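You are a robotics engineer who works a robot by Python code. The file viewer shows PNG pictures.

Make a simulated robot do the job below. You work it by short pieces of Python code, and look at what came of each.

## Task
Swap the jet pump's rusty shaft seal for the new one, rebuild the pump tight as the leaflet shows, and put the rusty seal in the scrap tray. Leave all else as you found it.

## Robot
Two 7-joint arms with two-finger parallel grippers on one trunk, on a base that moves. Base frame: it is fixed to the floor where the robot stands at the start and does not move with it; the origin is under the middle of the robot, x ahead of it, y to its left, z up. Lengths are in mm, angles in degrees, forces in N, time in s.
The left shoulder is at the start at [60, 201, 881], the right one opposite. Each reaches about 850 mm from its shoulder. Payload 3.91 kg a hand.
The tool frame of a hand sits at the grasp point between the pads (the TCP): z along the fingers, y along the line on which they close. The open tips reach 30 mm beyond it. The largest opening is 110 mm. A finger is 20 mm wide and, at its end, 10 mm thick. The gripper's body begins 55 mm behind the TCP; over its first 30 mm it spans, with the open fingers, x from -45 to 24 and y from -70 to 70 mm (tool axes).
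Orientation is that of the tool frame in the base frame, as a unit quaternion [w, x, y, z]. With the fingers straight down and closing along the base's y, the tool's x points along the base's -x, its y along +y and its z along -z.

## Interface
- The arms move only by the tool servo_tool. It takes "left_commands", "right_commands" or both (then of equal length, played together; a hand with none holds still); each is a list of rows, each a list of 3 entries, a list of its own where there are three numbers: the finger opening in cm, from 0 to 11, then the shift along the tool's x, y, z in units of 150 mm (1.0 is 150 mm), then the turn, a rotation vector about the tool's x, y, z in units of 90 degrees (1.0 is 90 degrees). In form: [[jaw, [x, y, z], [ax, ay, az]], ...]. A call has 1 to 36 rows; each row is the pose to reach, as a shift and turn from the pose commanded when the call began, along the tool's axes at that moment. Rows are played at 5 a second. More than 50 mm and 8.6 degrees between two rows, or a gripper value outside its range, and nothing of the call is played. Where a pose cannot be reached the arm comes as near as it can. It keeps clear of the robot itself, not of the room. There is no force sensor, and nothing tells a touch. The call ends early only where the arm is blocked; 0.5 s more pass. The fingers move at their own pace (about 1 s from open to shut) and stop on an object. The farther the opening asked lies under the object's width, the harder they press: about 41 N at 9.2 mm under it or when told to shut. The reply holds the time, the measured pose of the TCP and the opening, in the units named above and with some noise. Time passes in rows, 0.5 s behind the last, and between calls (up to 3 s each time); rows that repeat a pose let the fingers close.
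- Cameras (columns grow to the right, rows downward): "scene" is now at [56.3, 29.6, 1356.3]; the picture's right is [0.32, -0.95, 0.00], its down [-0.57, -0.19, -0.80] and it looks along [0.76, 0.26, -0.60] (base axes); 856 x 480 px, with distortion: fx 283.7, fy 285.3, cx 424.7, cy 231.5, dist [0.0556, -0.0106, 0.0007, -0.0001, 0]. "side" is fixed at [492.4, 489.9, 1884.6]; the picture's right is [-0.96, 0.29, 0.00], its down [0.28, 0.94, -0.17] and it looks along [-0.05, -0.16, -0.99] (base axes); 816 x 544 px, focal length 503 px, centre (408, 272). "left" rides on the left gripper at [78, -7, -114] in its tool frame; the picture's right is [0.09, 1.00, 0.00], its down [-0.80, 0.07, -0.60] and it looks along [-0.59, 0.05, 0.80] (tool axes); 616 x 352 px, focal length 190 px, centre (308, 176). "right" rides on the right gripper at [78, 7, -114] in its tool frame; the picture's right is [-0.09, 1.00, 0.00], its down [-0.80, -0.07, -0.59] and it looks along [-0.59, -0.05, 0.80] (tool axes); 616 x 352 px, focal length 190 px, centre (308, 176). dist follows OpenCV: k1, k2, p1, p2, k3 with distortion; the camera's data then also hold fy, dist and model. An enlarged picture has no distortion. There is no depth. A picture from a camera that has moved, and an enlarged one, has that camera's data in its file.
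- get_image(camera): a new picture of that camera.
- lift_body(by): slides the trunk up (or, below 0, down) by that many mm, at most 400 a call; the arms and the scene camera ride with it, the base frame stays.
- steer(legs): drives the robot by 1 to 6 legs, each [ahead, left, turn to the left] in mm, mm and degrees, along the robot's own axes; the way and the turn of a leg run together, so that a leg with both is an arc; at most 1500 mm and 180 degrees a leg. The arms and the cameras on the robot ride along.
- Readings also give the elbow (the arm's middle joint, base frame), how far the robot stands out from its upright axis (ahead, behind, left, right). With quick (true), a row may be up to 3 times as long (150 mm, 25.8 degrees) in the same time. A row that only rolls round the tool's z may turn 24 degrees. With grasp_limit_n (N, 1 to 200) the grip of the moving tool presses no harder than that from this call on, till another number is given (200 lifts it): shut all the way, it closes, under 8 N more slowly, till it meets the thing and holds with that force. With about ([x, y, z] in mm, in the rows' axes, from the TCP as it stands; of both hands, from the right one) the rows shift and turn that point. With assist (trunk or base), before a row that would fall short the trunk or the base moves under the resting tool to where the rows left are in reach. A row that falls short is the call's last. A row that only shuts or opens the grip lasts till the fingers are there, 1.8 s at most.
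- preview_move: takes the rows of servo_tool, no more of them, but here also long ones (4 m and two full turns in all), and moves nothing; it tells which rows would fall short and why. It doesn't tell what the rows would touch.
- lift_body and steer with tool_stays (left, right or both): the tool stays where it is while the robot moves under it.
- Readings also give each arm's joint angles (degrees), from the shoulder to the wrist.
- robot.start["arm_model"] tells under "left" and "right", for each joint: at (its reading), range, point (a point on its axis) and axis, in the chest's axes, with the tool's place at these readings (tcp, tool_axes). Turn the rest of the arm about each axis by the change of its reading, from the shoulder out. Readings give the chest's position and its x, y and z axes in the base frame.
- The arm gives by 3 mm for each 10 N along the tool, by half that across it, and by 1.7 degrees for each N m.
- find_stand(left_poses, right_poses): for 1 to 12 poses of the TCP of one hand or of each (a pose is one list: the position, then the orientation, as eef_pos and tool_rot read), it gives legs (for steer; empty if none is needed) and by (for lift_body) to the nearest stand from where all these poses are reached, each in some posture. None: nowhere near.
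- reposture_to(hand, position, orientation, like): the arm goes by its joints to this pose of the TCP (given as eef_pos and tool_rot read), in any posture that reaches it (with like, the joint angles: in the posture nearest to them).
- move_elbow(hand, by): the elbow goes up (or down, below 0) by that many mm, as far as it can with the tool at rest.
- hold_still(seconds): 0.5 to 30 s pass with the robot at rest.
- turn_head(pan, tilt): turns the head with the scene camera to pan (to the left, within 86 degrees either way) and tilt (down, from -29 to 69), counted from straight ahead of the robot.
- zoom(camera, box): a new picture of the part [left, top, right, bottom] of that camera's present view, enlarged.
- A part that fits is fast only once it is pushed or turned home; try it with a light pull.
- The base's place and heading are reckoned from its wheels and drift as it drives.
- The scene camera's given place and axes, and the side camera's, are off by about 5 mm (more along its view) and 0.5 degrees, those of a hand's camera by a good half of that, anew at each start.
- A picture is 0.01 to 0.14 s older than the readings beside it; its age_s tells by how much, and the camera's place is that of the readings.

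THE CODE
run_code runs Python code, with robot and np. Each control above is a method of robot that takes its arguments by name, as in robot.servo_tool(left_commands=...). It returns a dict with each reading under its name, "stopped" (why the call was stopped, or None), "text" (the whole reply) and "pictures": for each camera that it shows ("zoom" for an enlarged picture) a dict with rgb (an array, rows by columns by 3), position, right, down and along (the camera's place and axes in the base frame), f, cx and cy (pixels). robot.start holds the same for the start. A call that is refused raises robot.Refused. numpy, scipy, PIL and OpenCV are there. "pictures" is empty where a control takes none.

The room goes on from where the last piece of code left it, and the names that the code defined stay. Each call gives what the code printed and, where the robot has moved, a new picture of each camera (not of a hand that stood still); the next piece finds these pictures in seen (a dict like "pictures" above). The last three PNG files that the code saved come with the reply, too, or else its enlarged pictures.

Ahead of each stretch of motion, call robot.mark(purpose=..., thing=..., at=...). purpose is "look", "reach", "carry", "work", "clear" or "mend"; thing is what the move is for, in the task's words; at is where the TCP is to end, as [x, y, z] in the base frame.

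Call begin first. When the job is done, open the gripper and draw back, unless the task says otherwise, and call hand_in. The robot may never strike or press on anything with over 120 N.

Request:
begin()

```text
The code runs in /workdir/runs/start0.
clock: 0.0
left_eef_pos: [267.0, 394.2, 902.5]
left_tool_rot: [-0.001, 0.0, 1.0, 0.0]
left_gripper_width: 110.0
left_joint angles: [20.8, -13.3, -4.5, 112.3, -20.0, 73.1, -20.7]
left_elbow: [-14.9, 286.7, 1198.2]
right_eef_pos: [417.4, -155.7, 937.2]
right_tool_rot: [0.0, -0.001, 1.0, 0.0]
right_gripper_width: 110.0
right_joint angles: [-17.4, 14.3, 3.6, 93.8, -19.9, 80.0, 25.9]
right_elbow: [138.6, -290.2, 1197.5]
trunk travel left (down, up): [-325.0, 265.0]
robot x, y, heading: [-0.5, -4.2, 0.1]
stands out: [467.0, 287.0, 464.0, 361.0]
chest position: [1.6, 0.1, 880.2]
chest axes: [[1.0, 0.0, -0.001], [0.0, 1.0, -0.0004], [0.001, 0.0004, 1.0]]
head pan, tilt: [18.9, 36.8]
at 0 s; pictures: scene, right, left, side
```

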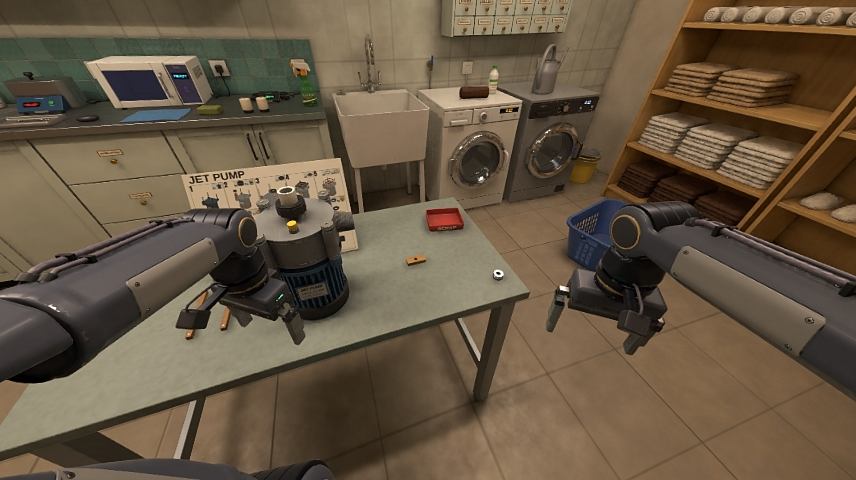

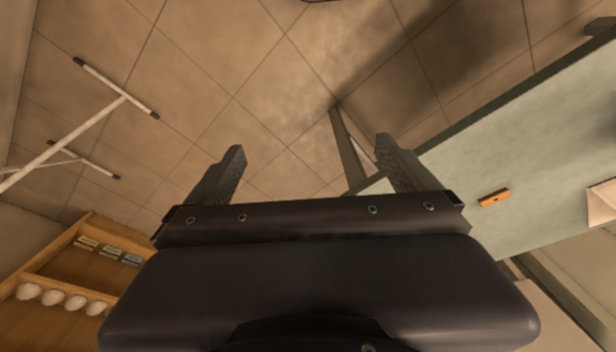

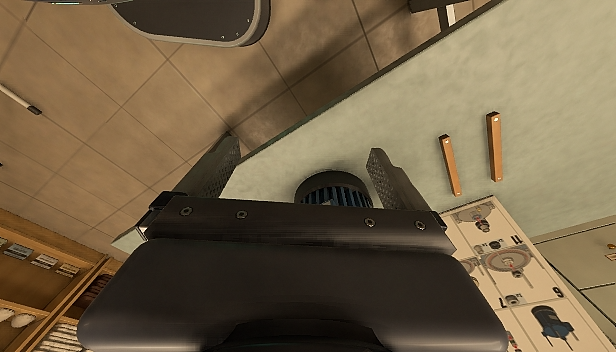

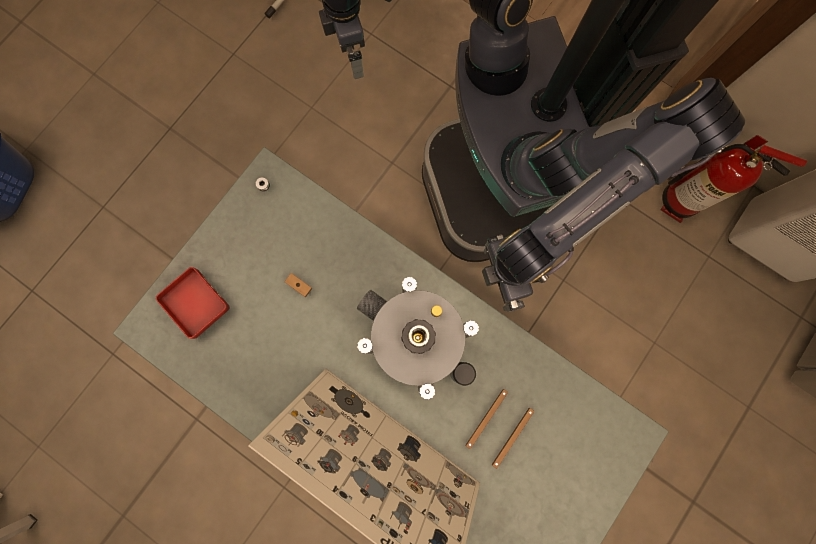

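```python
from PIL import Image
import cv2
print(robot.start.keys())
print(robot.start['arm_model'])
def save(p,name):
    Image.fromarray(p['rgb']).save(name)
z=robot.zoom(camera='side',box=[240,360,490,544]); save(z['pictures']['zoom'],'a.png'); print(z['text'])
z=robot.zoom(camera='scene',box=[175,150,365,270]); save(z['pictures']['zoom'],'b.png')
z=robot.zoom(camera='side',box=[340,265,550,405]); save(z['pictures']['zoom'],'c.png')
```

```text
dict_keys(['stopped', 'text', 'clock', 'left_eef_pos', 'left_tool_rot', 'left_gripper_width', 'left_joint angles', 'left_elbow', 'right_eef_pos', 'right_tool_rot', 'right_gripper_width', 'right_joint angles', 'right_elbow', 'trunk travel left (down, up)', 'robot x, y, heading', 'stands out', 'chest position', 'chest axes', 'head pan, tilt', 'pictures', 'arm_model'])
{'left': {'at': [20.82, -13.32, -4.47, 112.32, -19.99, 73.1, -20.7], 'range': [[-129.0, 129.0], [-84.0, 118.0], [-147.0, 147.0], [2.0, 152.0], [-164.0, 164.0], [-115.0, 115.0], [-172.0, 172.0]], 'point': [[59.3, 145.9, -150.8], [59.1, 201.1, 0.4], [37.2, 227.1, 95.9], [-14.0, 287.7, 318.8], [75.4, 321.5, 289.9], [265.3, 393.3, 228.4], [265.4, 393.4, 158.4]], 'axis': [[-0.0009, 0.3425, 0.9395], [-0.3551, 0.8782, -0.3205], [0.2163, -0.2564, -0.9421], [-0.4249, 0.844, -0.3273], [-0.8953, -0.3385, 0.2896], [-0.3536, 0.9354, 0.0], [-0.001, -0.0004, 1.0]], 'slides': [False, False, False, False, False, False, False], 'tcp': [265.5, 393.4, 23.4], 'tool_axes': [[-1.0, -0.0001, -0.001], [-0.0001, 1.0, 0.0004], [0.001, 0.0004, -1.0]]}, 'right': {'at': [-17.42, 14.34, 3.63, 93.8, -19.9, 79.97, 25.89], 'range': [[-129.0, 129.0], [-84.0, 118.0], [-147.0, 147.0], [2.0, 152.0], [-164.0, 164.0], [-115.0, 115.0], [-172.0, 172.0]], 'point': [[59.3, -146.5, -151.0], [59.1, -201.7, 0.2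], [83.0, -228.4, 95.1], [138.7, -290.6, 316.5], [227.2, -247.7, 299.2], [415.2, -156.5, 262.5], [415.3, -156.5, 192.4]], 'axis': [[0.0009, 0.3433, -0.9393], [-0.2996, 0.8962, 0.3272], [0.2355, -0.2629, 0.9357], [-0.3575, 0.8718, 0.3349], [0.8861, 0.4299, -0.1731], [-0.4365, 0.8997, -0.0003], [0.0011, 0.0003, -1.0]], 'slides': [False, False, False, False, False, False, False], 'tcp': [415.4, -156.4, 57.4], 'tool_axes': [[-1.0, 0.0001, -0.0011], [0.0001, 1.0, 0.0003], [0.0011, 0.0003, -1.0]]}}
2.96 times; it has an f, cx and cy of its own
at 0 s; pictures: a.png, b.png, c.png
```

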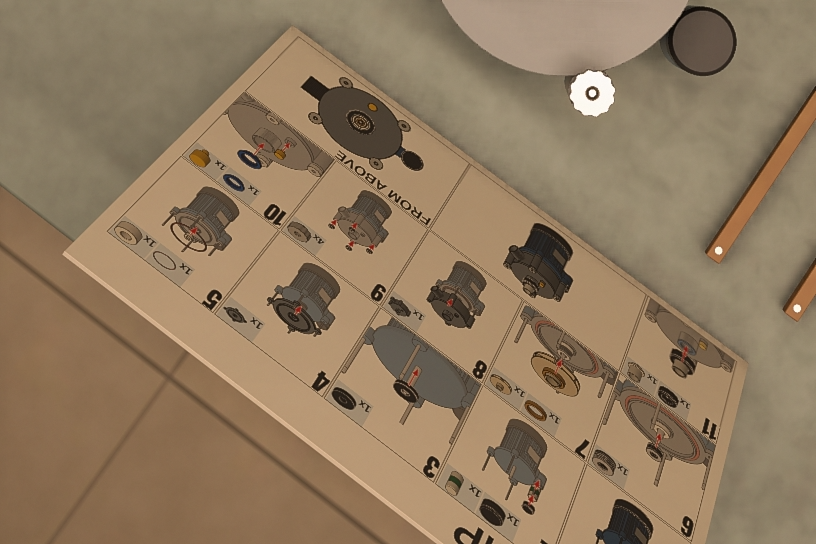

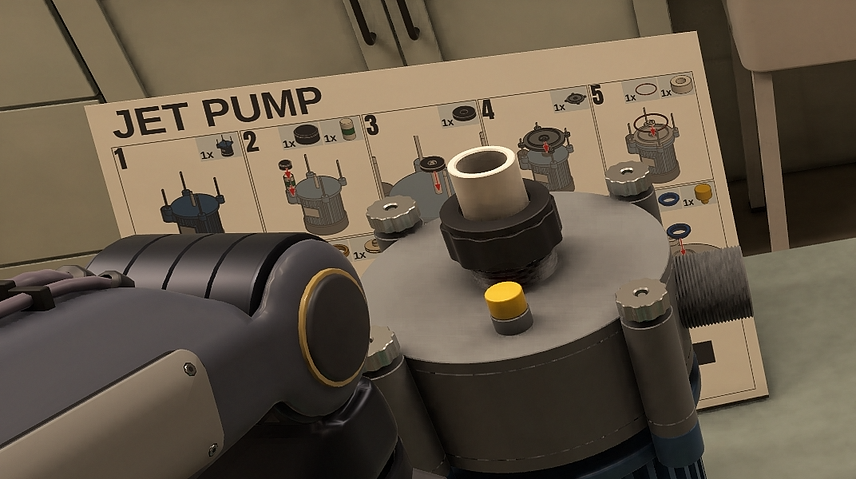

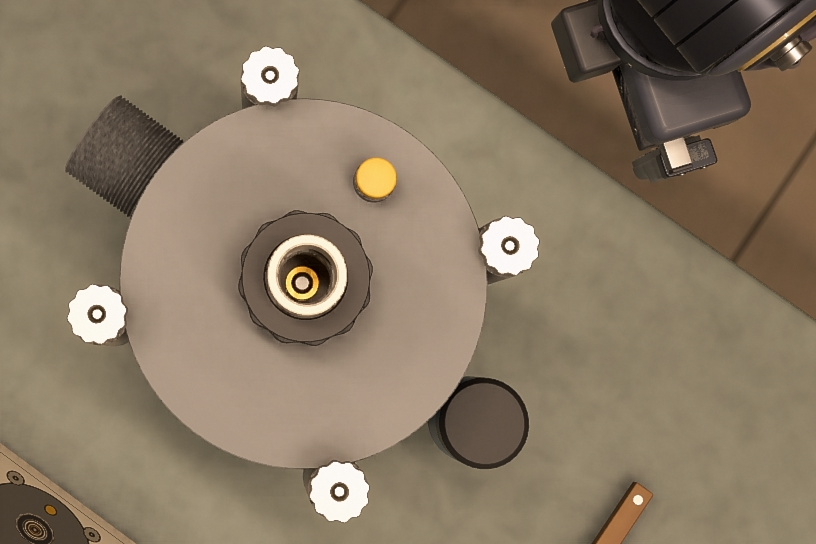

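```python
def ray(p,u,v):
    d=np.array(p['along'])+np.array(p['right'])*(u-p['cx'])/p['f']+np.array(p['down'])*(v-p['cy'])/p.get('fy',p['f'])
    return np.array(p['position'],float),d/np.linalg.norm(d)
def hit(p,u,v,z):
    o,d=ray(p,u,v); return o+d*(z-o[2])/d[2]
def proj(p,X):
    X=np.array(X,float)-np.array(p['position']); zc=X@np.array(p['along'])
    return np.array([p['cx']+p['f']*(X@np.array(p['right']))/zc,p['cy']+p.get('fy',p['f'])*(X@np.array(p['down']))/zc])
def tri(*rs):
    A=np.zeros((3,3));b=np.zeros(3)
    for o,d in rs:
        M=np.eye(3)-np.outer(d,d);A+=M;b+=M@o
    X=np.linalg.solve(A,b)
    return X,[np.linalg.norm(np.cross(X-o,d)) for o,d in rs]
def Z(cam,box,name=None):
    p=robot.zoom(camera=cam,box=[int(round(b)) for b in box])['pictures']['zoom']
    if name: save(p,name)
    return p
print({k:v for k,v in z['pictures']['zoom'].items() if k!='rgb'})
print({k:v for k,v in robot.start['pictures']['scene'].items() if k!='rgb'})
def rot(name,ang,out):
    im=Image.open(name).rotate(ang,resample=Image.BICUBIC,expand=True); im=im.resize((int(im.width*1.4),int(im.height*1.4)),Image.LANCZOS); im.save(out)
Z('side',[385,455,505,544],'t.png'); rot('t.png',-142,'a.png')
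Z('side',[330,420,450,515],'t.png'); rot('t.png',-142,'b.png')
Z('side',[255,375,385,480],'t.png'); rot('t.png',-142,'c.png')
```

```text
{'position': array([ 492.4,  489.9, 1884.6]), 'right': array([-0.9579,  0.2872,  0.    ]), 'down': array([ 0.283 ,  0.9439, -0.1701]), 'along': array([-0.0489, -0.1629, -0.9854]), 'f': 1954.7, 'cx': 264.2, 'cy': 27.2, 'age_s': 0.036}
{'position': array([  56.3,   29.6, 1356.3]), 'right': array([ 0.3238, -0.9461,  0.    ]), 'down': array([-0.5677, -0.1943, -0.8   ]), 'along': array([ 0.7569,  0.259 , -0.6001]), 'f': 283.7, 'cx': 424.7, 'cy': 231.5, 'fy': 285.3, 'dist': array([ 0.0556, -0.0106,  0.0007, -0.0001,  0.    ]), 'model': 'radial', 'age_s': 0.045}
at 0 s; pictures: b.png, t.png, c.png
```

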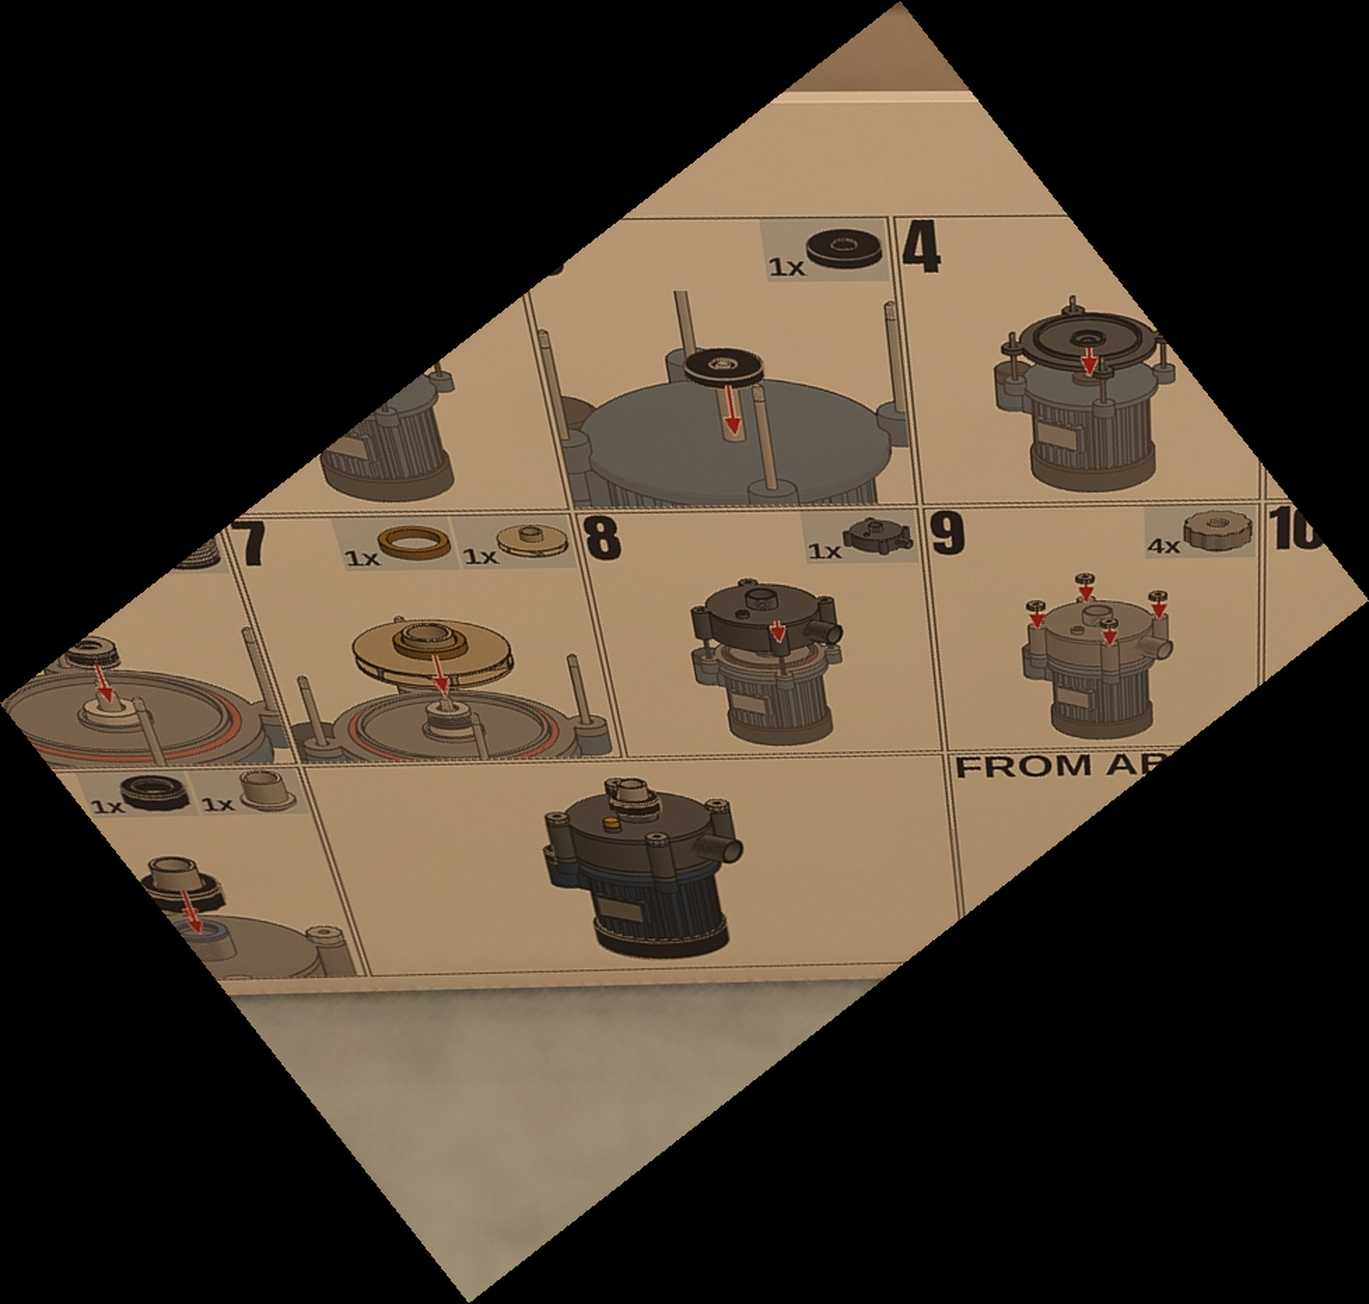

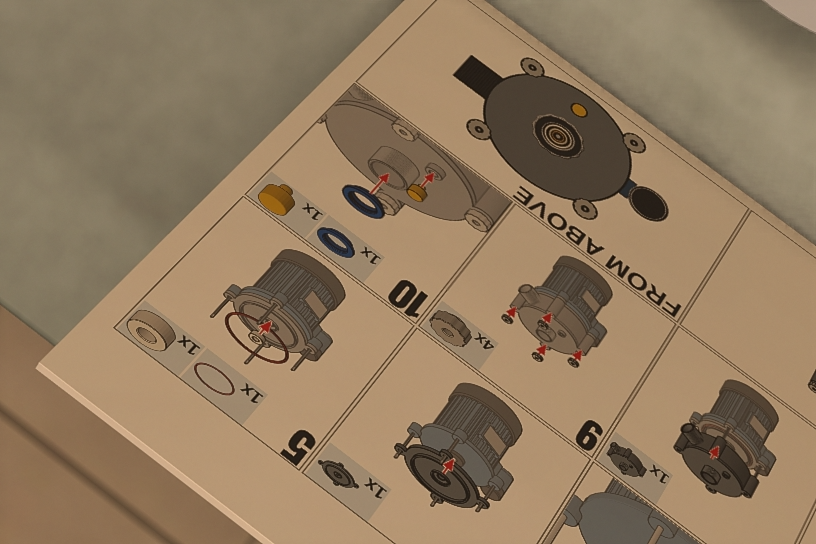

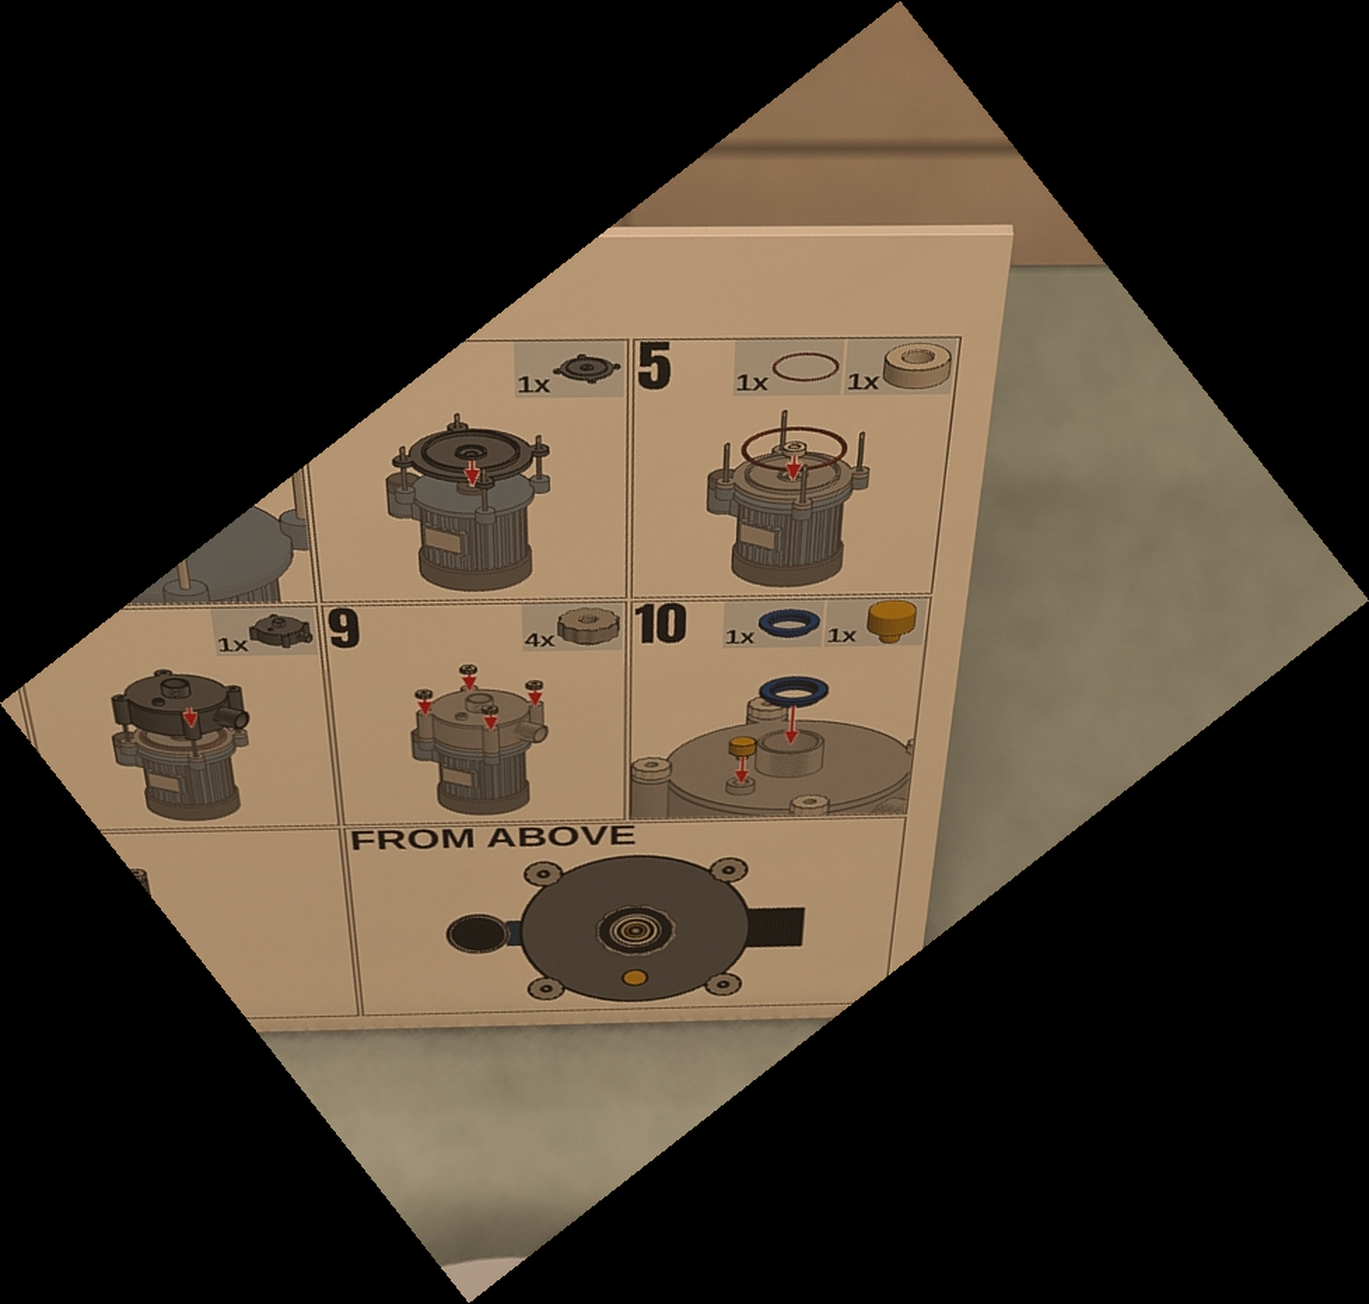

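```python
im=Image.fromarray(Z('side',[395,452,485,512])['rgb']).rotate(-142,resample=Image.BICUBIC,expand=True).resize((1500,1430),Image.LANCZOS).crop((100,300,1400,1150)); im.save('a.png')
pa=Z('side',[242,168,282,198]); pb=Z('side',[278,270,318,300]); pc=Z('scene',[478,262,518,286]); pd=Z('scene',[396,248,436,272])
def montage(ps,name,cols=2,size=(700,440)):
    ims=[Image.fromarray(p['rgb'] if isinstance(p,dict) else p) for p in ps]
    w=max(i.width for i in ims);h=max(i.height for i in ims)
    rows=(len(ims)+cols-1)//cols
    M=Image.new('RGB',(w*cols,h*rows))
    for k,i in enumerate(ims): M.paste(i,((k%cols)*w,(k//cols)*h))
    M.save(name); print(name,'tile',w,h)
montage([pa,pb,pc,pd],'b.png')
pe=Z('side',[450,375,560,480],'c.png')
```

```text
b.png tile 856 544
at 0 s; pictures: a.png, b.png, c.png
```

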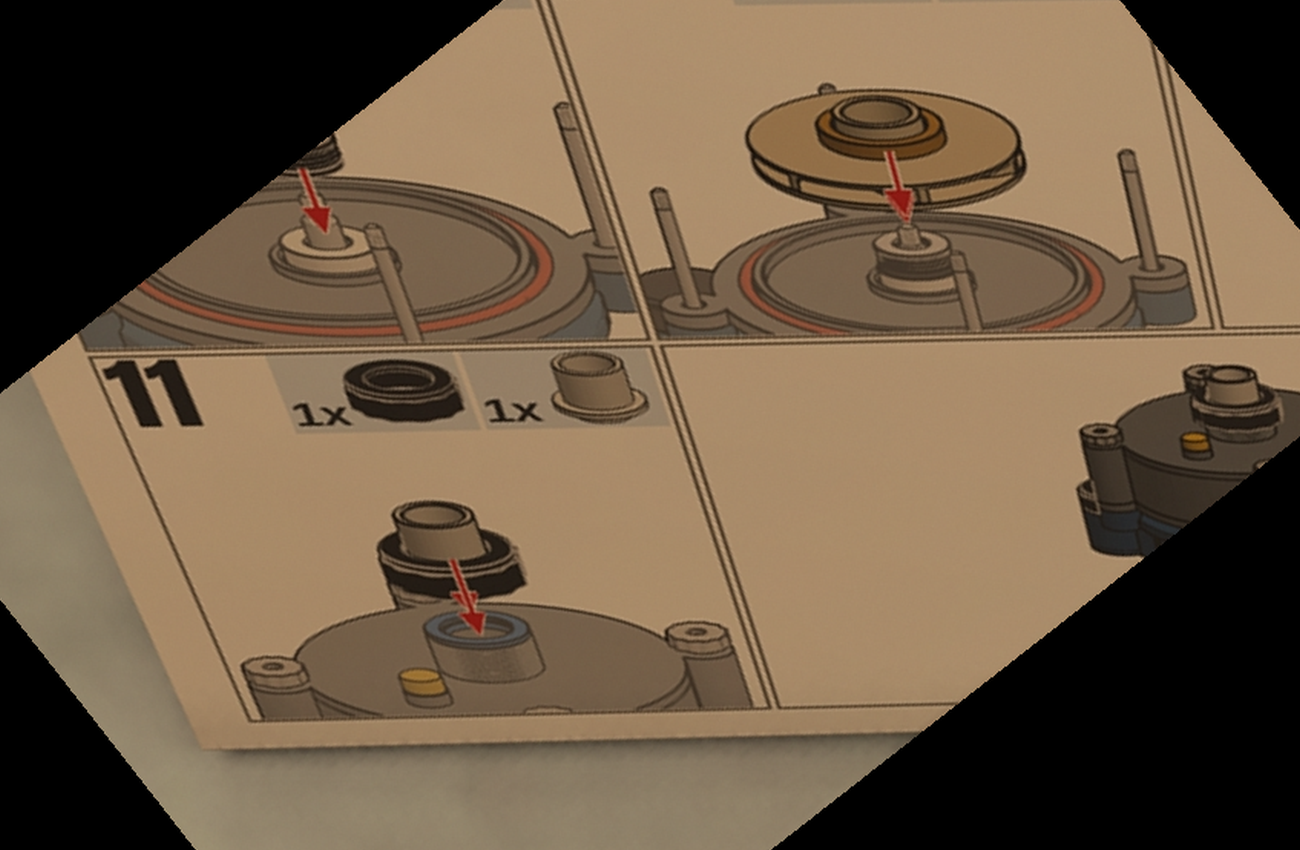

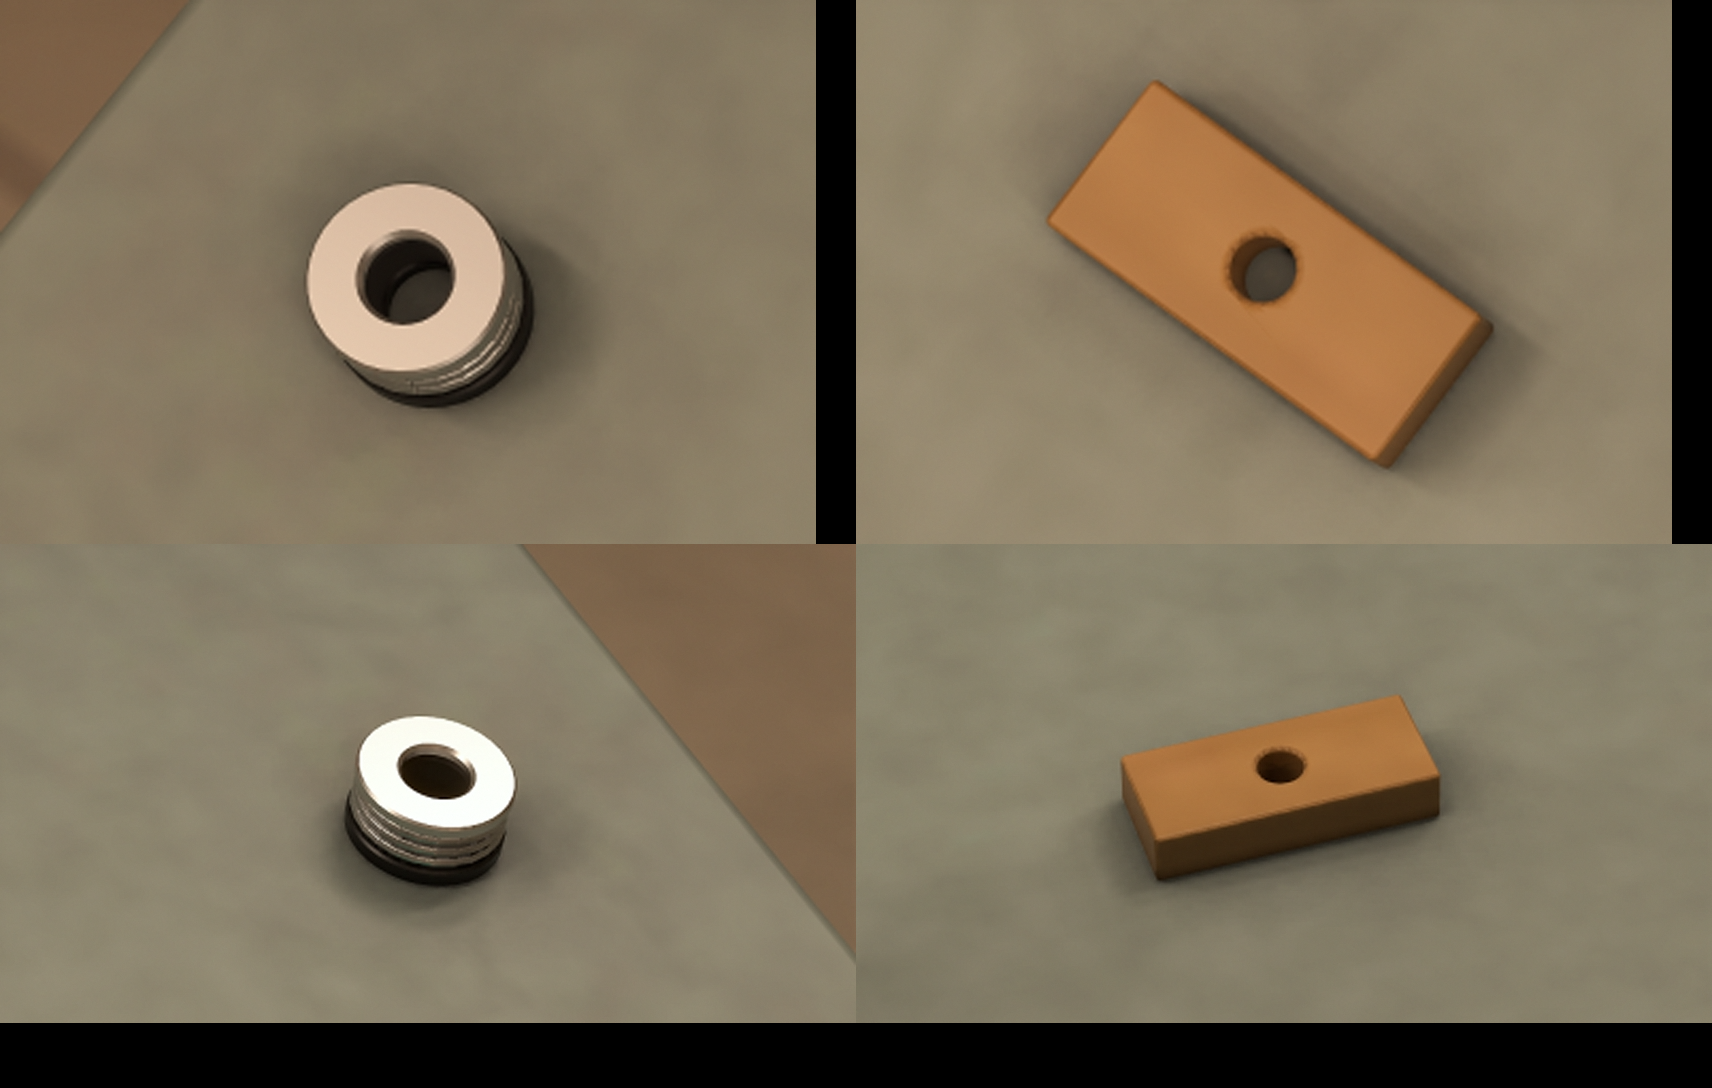

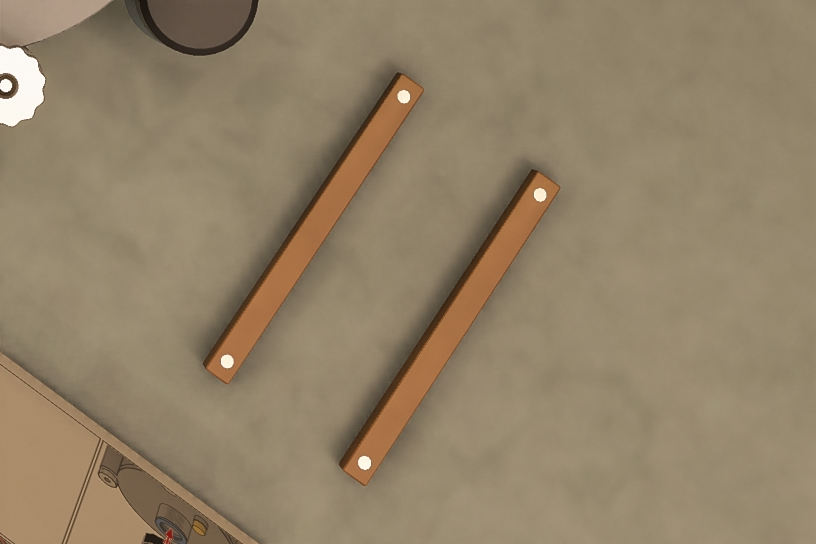

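```python
ps1=Z('scene',[245,178,355,250],'a.png')
ps2=Z('side',[350,272,482,404],'b.png')
p=Z('side',[405,462,441,486]); q=Z('side',[425,480,479,516]); r=Z('side',[345,466,393,498]); s=Z('side',[404,325,434,347])
montage([np.array(Image.fromarray(x['rgb']).rotate(-142,resample=Image.BICUBIC)) for x in (p,q,r)]+[s],'c.png')
```

```text
c.png tile 816 544
at 0 s; pictures: a.png, b.png, c.png
```

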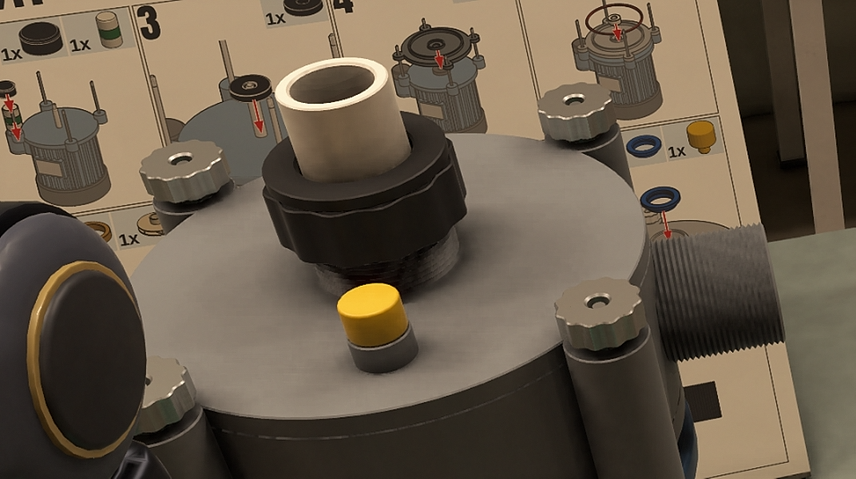

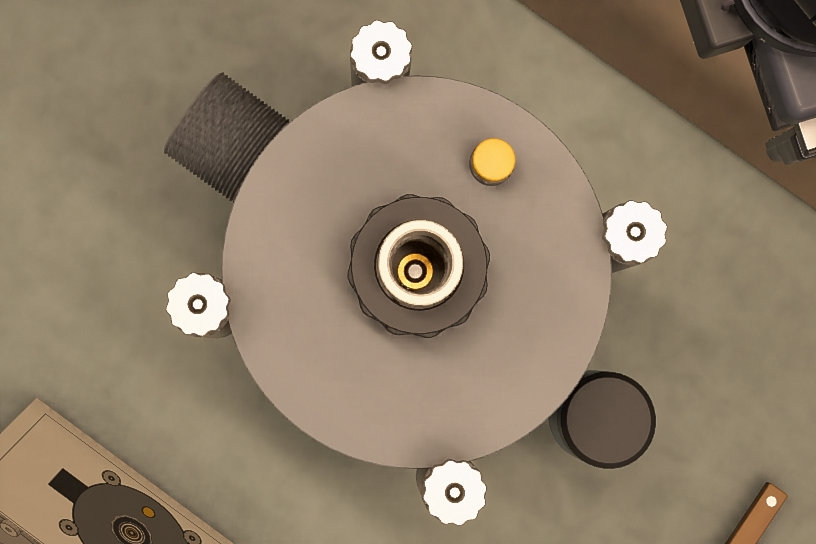

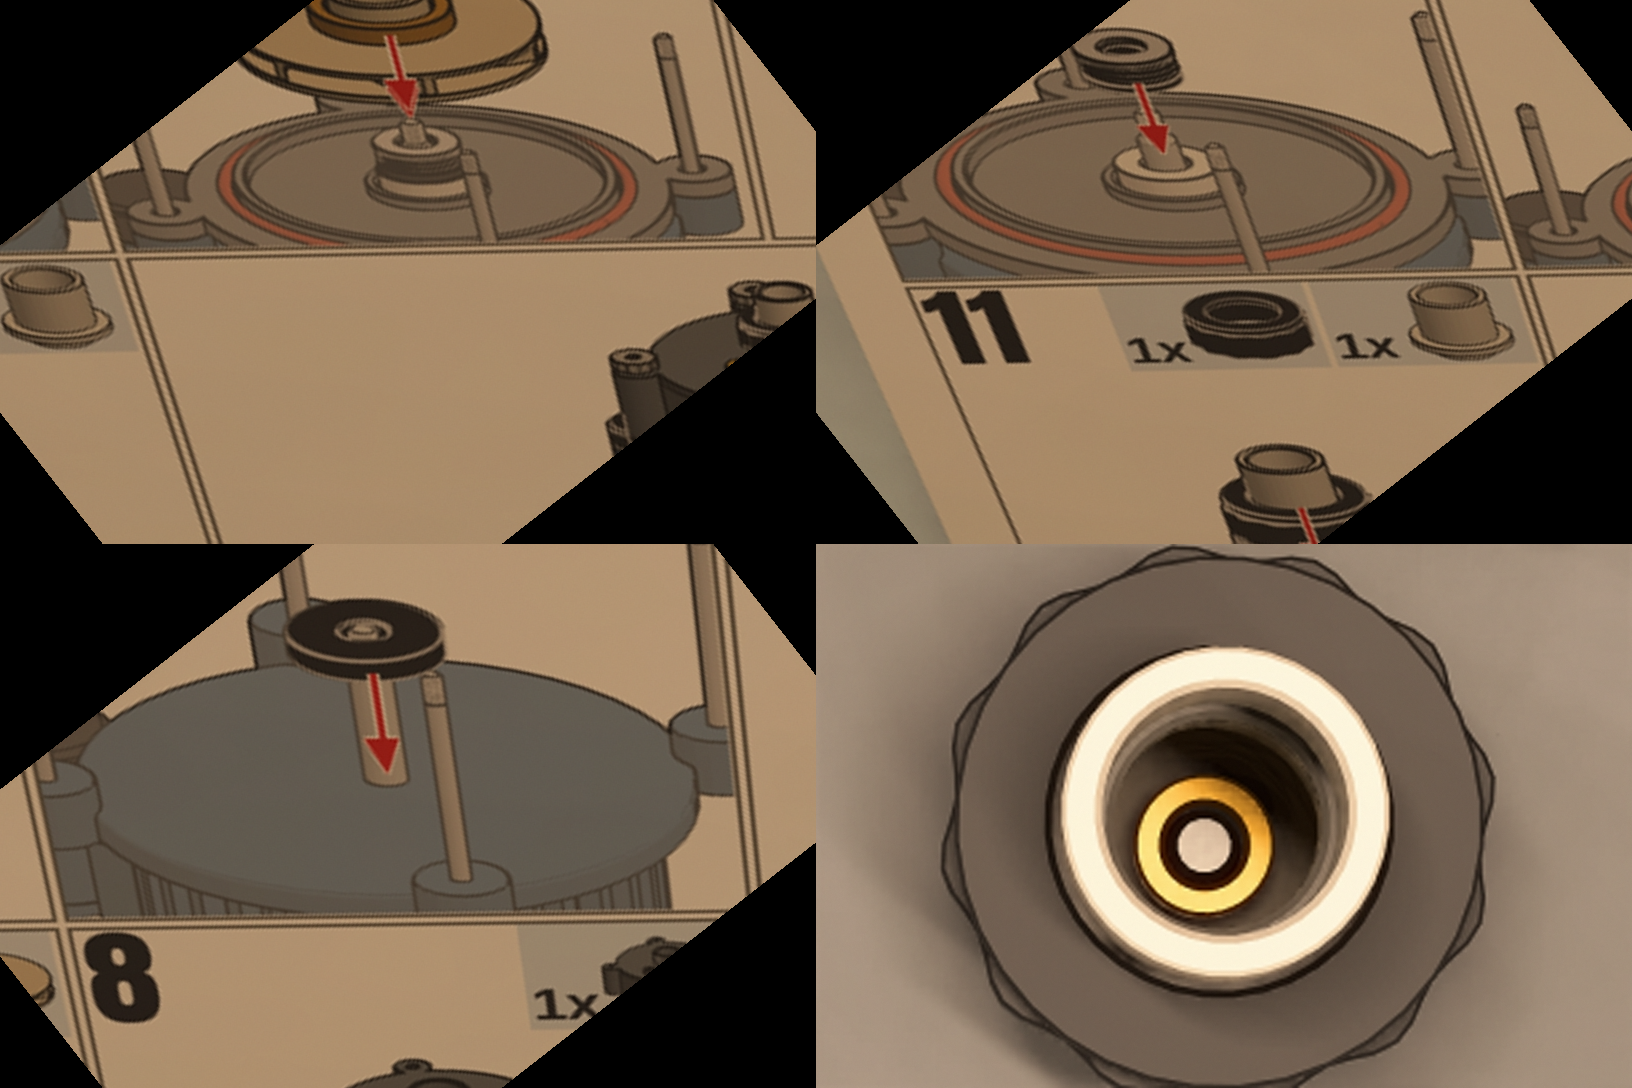

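```python
np.set_printoptions(precision=1,suppress=True)
pts={'nutA(near right)':((598,302),(381,50)),'nutB(far right)':((573,99),(197.5,304)),'nutC(far left)':((180,159),(455,492.5)),
'union':((332,83),(420.5,263)),'plug':((368,300),(494,159.5))}
for k,(a,b) in pts.items(): print(k,tri(ray(ps1,*a),ray(ps2,*b)))
print('seal',tri(ray(pa,405,277),ray(pc,437,771-544)))
print('block',tri(ray(pb,1263-856,267),ray(pd,1281-856,765-544)))
print('block corners',tri(ray(pb,1156-856,81),ray(pd,1439-856,772-544)),tri(ray(pb,1048-856,220),ray(pd,1400-856,696-544)),tri(ray(pb,1481-856,315),ray(pd,1157-856,840-544)),tri(ray(pb,1492-856,328),ray(pd,1159-856,880-544)))
S0=robot.start['pictures']
for c in [(265,148),(115,332),(667,432)]: print(hit(S0['side'],*c,750))
p1=Z('scene',[400,190,540,310],'a.png'); p2=Z('scene',[160,230,380,350],'b.png'); p3=Z('side',[100,130,330,360],'c.png')
```

```text
nutA(near right) (array([ 449.1,  371.9, 1017.3]), [np.float64(5.692851209822672), np.float64(5.692851209822542)])
nutB(far right) (array([ 552.3,  452.1, 1019.3]), [np.float64(5.783045346524289), np.float64(5.783045346524368)])
nutC(far left) (array([ 472.6,  554.4, 1019.1]), [np.float64(5.253034589555224), np.float64(5.253034589555135)])
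union (array([ 461.1,  463.6, 1070.6]), [np.float64(5.126837600995085), np.float64(5.1268376009950885)])
plug (array([ 417.8,  429.9, 1025.3]), [np.float64(5.228665965050931), np.float64(5.2286659650510305)])
seal (array([700.7,  10.4, 754.2]), [np.float64(8.824334550755564), np.float64(8.82433455075562)])
block (array([679.8, 265.3, 753. ]), [np.float64(7.462644326204889), np.float64(7.462644326204963)])
block corners (array([687.8, 235.1, 753.2]), [np.float64(7.435284149104815), np.float64(7.435284149104905)]) (array([707.5, 250. , 752.3]), [np.float64(7.5336945591614795), np.float64(7.533694559161455)]) (array([651.9, 280.6, 752.9]), [np.float64(7.360899465037096), np.float64(7.360899465037083)]) (array([652.5, 280.8, 741.7]), [np.float64(7.408738507948978), np.float64(7.408738507949016)])
[677.2 -84.  750. ]
[1104.8  244.4  750. ]
[ -1.1 801.2 750. ]
at 0 s; pictures: a.png, b.png, c.png
```

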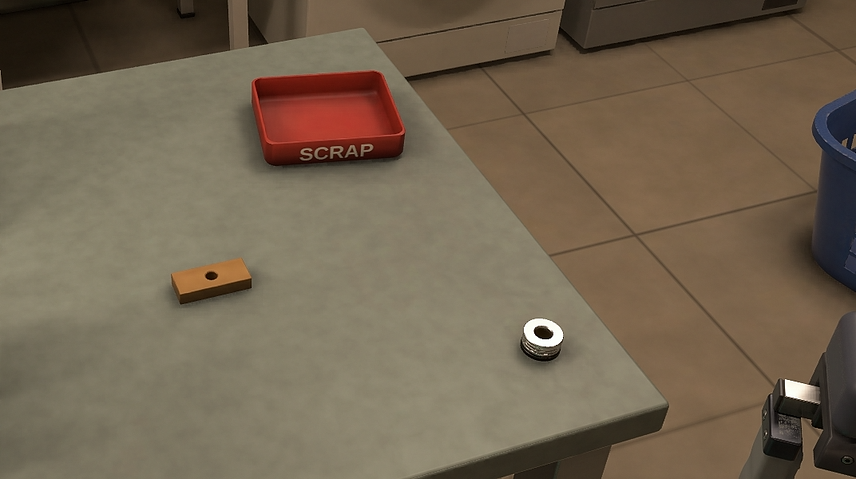

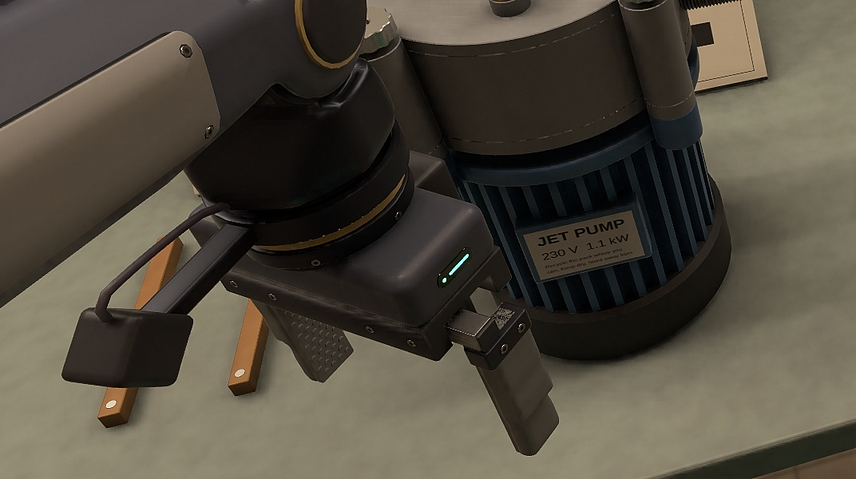

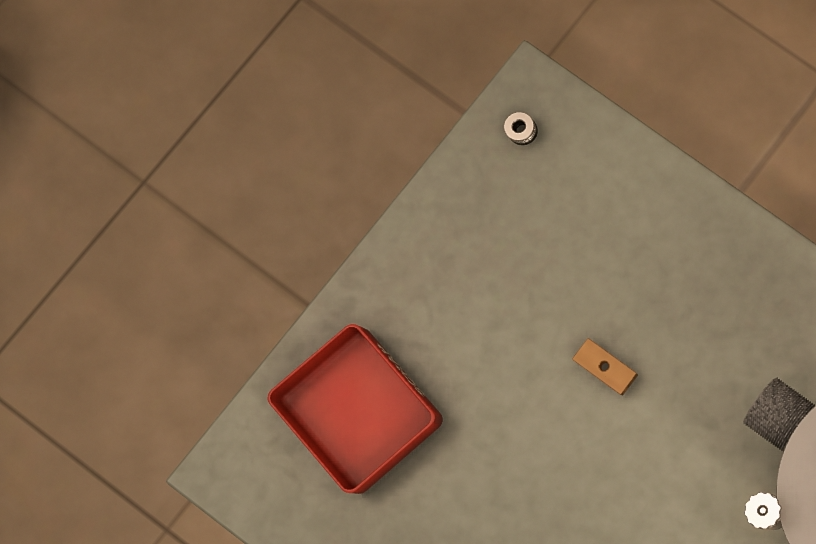

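```python
from scipy.spatial.transform import Rotation as Rot
from scipy.optimize import least_squares
AM=robot.start['arm_model']
def fk(hand,q,full=False):
    m=AM[hand]; R=np.eye(3); t=np.zeros(3); pts=[]
    for i in range(7):
        a=np.array(m['axis'][i]);a/=np.linalg.norm(a); p=np.array(m['point'][i])
        pts.append(R@p+t)
        Ri=Rot.from_rotvec(a*np.radians(q[i]-m['at'][i])).as_matrix()
        t=t+R@(p-Ri@p); R=R@Ri
    T=R@np.array(m['tool_axes']).T
    return (R@np.array(m['tcp'])+t,T,pts) if full else (R@np.array(m['tcp'])+t,T)
def Rdown(yaw): return Rot.from_euler('z',yaw,degrees=True).as_matrix()@np.diag([-1.,1,-1])
def ik(hand,p,R,q0=None):
    m=AM[hand]; q0=np.array(m['at'] if q0 is None else q0,float); lo,hi=np.array(m['range']).T
    def f(q):
        pp,RR=fk(hand,q); return np.r_[pp-p,200*Rot.from_matrix(RR@R.T).as_rotvec(),0.02*(q-q0)[[0,2,4]]]
    s=least_squares(f,np.clip(q0,lo+1,hi-1),bounds=(lo,hi)); return s.x,np.linalg.norm(s.fun[:6])
th=np.radians(37.5); Ut=np.array([np.cos(th),np.sin(th)]); Vt=np.array([-np.sin(th),np.cos(th)])
def uv(X): return np.array([X[:2]@Ut,X[:2]@Vt,X[2]])
sd=S0['side']
for n,c,zz in [('tray',(193,302),760),('bat1',(487,418),752),('bat2',(513,437),752),('corner',(265,148),740),('corner',(667,432),740),('corner',(115,332),740),('leaf',(327,369),740),('leaf',(480,483),740),('leaftop',(248,446),1000),('basefront',(424,170),250),('trunk',(470,150),750),('ext',(680,205),300)]:
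    X=hit(sd,*c,zz); print(n,X,uv(X))
u0,v0,zc=220,-30,1080
for hand,n,P in [('left','nutD',(582,152,1041)),('left','nutC',(712,152,1041)),('right','nutA',(582,22,1041)),('right','nutB',(712,22,1041)),('left','casing up',(647,87,1170)),('left','battens',(705,362,900)),('right','axis',(647,87,990)),('right','axis up',(647,87,1080)),('right','tray',(868,-356,790)),('right','seal',(562,-418,772)),('right','block',(701,-203,800))]:
    print(hand,n,ik(hand,np.array(P)-[u0,v0,zc],Rdown(0)))
```

```text
tray [918.7 230.8 760. ] [ 869.4 -376.2  760. ]
bat1 [364.1 660.8 752. ] [691.2 302.6 752. ]
bat2 [322.7 714.7 752. ] [691.1 370.6 752. ]
corner [678.8 -89.1 740. ] [ 484.3 -483.9  740. ]
corner [ -5.4 804.  740. ] [485.1 641.1 740. ]
corner [1110.2  242.2  740. ] [1028.3 -483.7  740. ]
leaf [672.2 459.4 740. ] [812.9 -44.7 740. ]
leaf [419.5 786.9 740. ] [811.8 368.9 740. ]
leaftop [ 792.   551.1 1000. ] [ 963.9  -44.9 1000. ]
basefront [ 257.3 -103.4  250. ] [ 141.2 -238.7  250. ]
trunk [209.3  61.6 750. ] [203.5 -78.6 750. ]
ext [-502.7  270.5  300. ] [-234.2  520.6  300. ]
left nutD (array([ -1.1,  10.5,  14.2, 115.9, -25. ,  61.9,  28.6]), np.float64(0.0026995733728389926))
left nutC (array([ -3.1,  29.3,   9.4,  89. , -26.1,  68.5,  22.6]), np.float64(0.0022819942269901397))
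right nutA (array([-34.3,  35.3,  13.6,  97.6, -23.8,  65.1,  59.9]), np.float64(0.0015860964367031582))
right nutB (array([-29.7,  48.8,   8.1,  71.3, -23.2,  73.9,  44.9]), np.float64(0.0010219071570991192))
left casing up (array([-11.9,  19.1,  18.8,  85.2, -23.3,  87.6,  33.5]), np.float64(0.0028674284189812924))
left battens (array([ 19. ,  37.4,  -4.3,  88.1, -21.3,  48.9,  -8.9]), np.float64(0.0003264236139064098))
right axis (array([-36.2,  52.8,  10.6,  79.5, -25.3,  65. ,  57.8]), np.float64(0.0016514673276895983))
right axis up (array([-37.9,  47.5,  12.8,  71.4, -23.2,  78.5,  55.9]), np.float64(0.0015216761040203514))
right tray (array([ 12.5,  73.7,  -4.2,  41.5, -17.7,  61.2,  -5.4]), np.float64(0.0018160249292095971))
right seal (array([ 21.6,  43.5, -18.7, 114.1, -17. ,  13. , -17.9]), np.float64(0.004920957609015211))
right block (array([ -7.4,  55.3,  -9.9,  97.4, -24. ,  30.6,  22.7]), np.float64(0.0008398044720047688))
at 0 s; pictures: none, as the robot has not moved
```

```python
def show(r):
    for k in ['stopped','clock','left_eef_pos','left_tool_rot','left_gripper_width','left_joint angles','right_eef_pos','right_tool_rot','right_gripper_width','right_joint angles','robot x, y, heading','chest position']:
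        if k in r: print(k,r[k])
D=u0*Ut+v0*Vt-np.array([-0.5,-4.2]); t=np.radians(37.4)
V=np.array([[np.sin(t)/t,-(1-np.cos(t))/t],[(1-np.cos(t))/t,np.sin(t)/t]])
leg=np.linalg.solve(V,D); print(leg)
robot.mark(purpose='reach',thing='jet pump',at=[165,585,1085])
r=robot.lift_body(by=185); print(r['text'])
r=robot.steer(legs=[[float(leg[0]),float(leg[1]),37.4]]); print(r['text'])
r=robot.turn_head(pan=3,tilt=52); print(r['text'])
```

```text
[223.7  47.1]
clock: 2.8
left_eef_pos: [267.3, 393.3, 1087.7]
left_tool_rot: [-0.001, 0.0, 1.0, 0.0]
left_gripper_width: 110.0
left_joint angles: [20.8, -13.3, -4.4, 112.0, -20.0, 73.5, -20.8]
left_elbow: [-14.0, 289.1, 1380.8]
right_eef_pos: [417.8, -154.9, 1120.8]
right_tool_rot: [-0.001, -0.001, 1.0, -0.001]
right_gripper_width: 110.0
right_joint angles: [-17.6, 14.4, 3.5, 93.5, -19.8, 80.3, 25.8]
right_elbow: [140.8, -293.8, 1379.6]
trunk travel left (down, up): [-510.0, 80.0]
robot x, y, heading: [-0.5, -4.2, 0.1]
stands out: [468.0, 287.0, 465.0, 361.0]
chest position: [1.8, 1.0, 1063.3]
chest axes: [[1.0, 0.0, -0.001], [0.0, 1.0, -0.0004], [0.001, 0.0004, 1.0]]
head pan, tilt: [18.9, 36.8]
clock: 5.3
left_eef_pos: [169.1, 589.7, 1087.8]
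left_tool_rot: [-0.001, -0.314, 0.949, -0.001]
left_gripper_width: 110.0
left_joint angles: [20.8, -13.3, -4.4, 111.9, -19.9, 73.6, -20.8]
left_elbow: [9.2, 338.9, 1383.0]
right_eef_pos: [617.7, 236.9, 1122.7]
right_tool_rot: [-0.001, -0.315, 0.949, -0.001]
right_gripper_width: 110.0
right_joint angles: [-17.6, 14.4, 3.5, 93.4, -19.8, 80.4, 25.8]
right_elbow: [475.7, -34.8, 1381.0]
trunk travel left (down, up): [-508.0, 82.0]
robot x, y, heading: [193.5, 113.3, 36.8]
stands out: [468.0, 287.0, 465.0, 361.0]
chest position: [191.0, 114.3, 1063.5]
chest axes: [[0.802, 0.5973, -0.0012], [-0.5973, 0.802, -0.0004], [0.0007, 0.0011, 1.0]]
head pan, tilt: [18.9, 36.8]
clock: 6.5
left_eef_pos: [168.9, 589.3, 1088.0]
left_tool_rot: [-0.001, -0.314, 0.949, -0.001]
left_gripper_width: 110.0
left_joint angles: [20.8, -13.4, -4.4, 111.9, -19.9, 73.6, -20.8]
left_elbow: [8.3, 336.9, 1380.1]
right_eef_pos: [617.5, 236.4, 1122.9]
right_tool_rot: [-0.001, -0.315, 0.949, 0.0]
right_gripper_width: 110.0
right_joint angles: [-17.6, 14.4, 3.5, 93.4, -19.8, 80.4, 25.8]
right_elbow: [475.7, -34.8, 1381.0]
trunk travel left (down, up): [-508.0, 82.0]
robot x, y, heading: [193.4, 113.2, 36.8]
stands out: [468.0, 287.0, 465.0, 361.0]
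chest position: [190.9, 114.0, 1063.5]
chest axes: [[0.8022, 0.5971, -0.001], [-0.5971, 0.8022, -0.0004], [0.0006, 0.0009, 1.0]]
head pan, tilt: [3.0, 51.9]
at 6 s; pictures: scene, right, left, side
```

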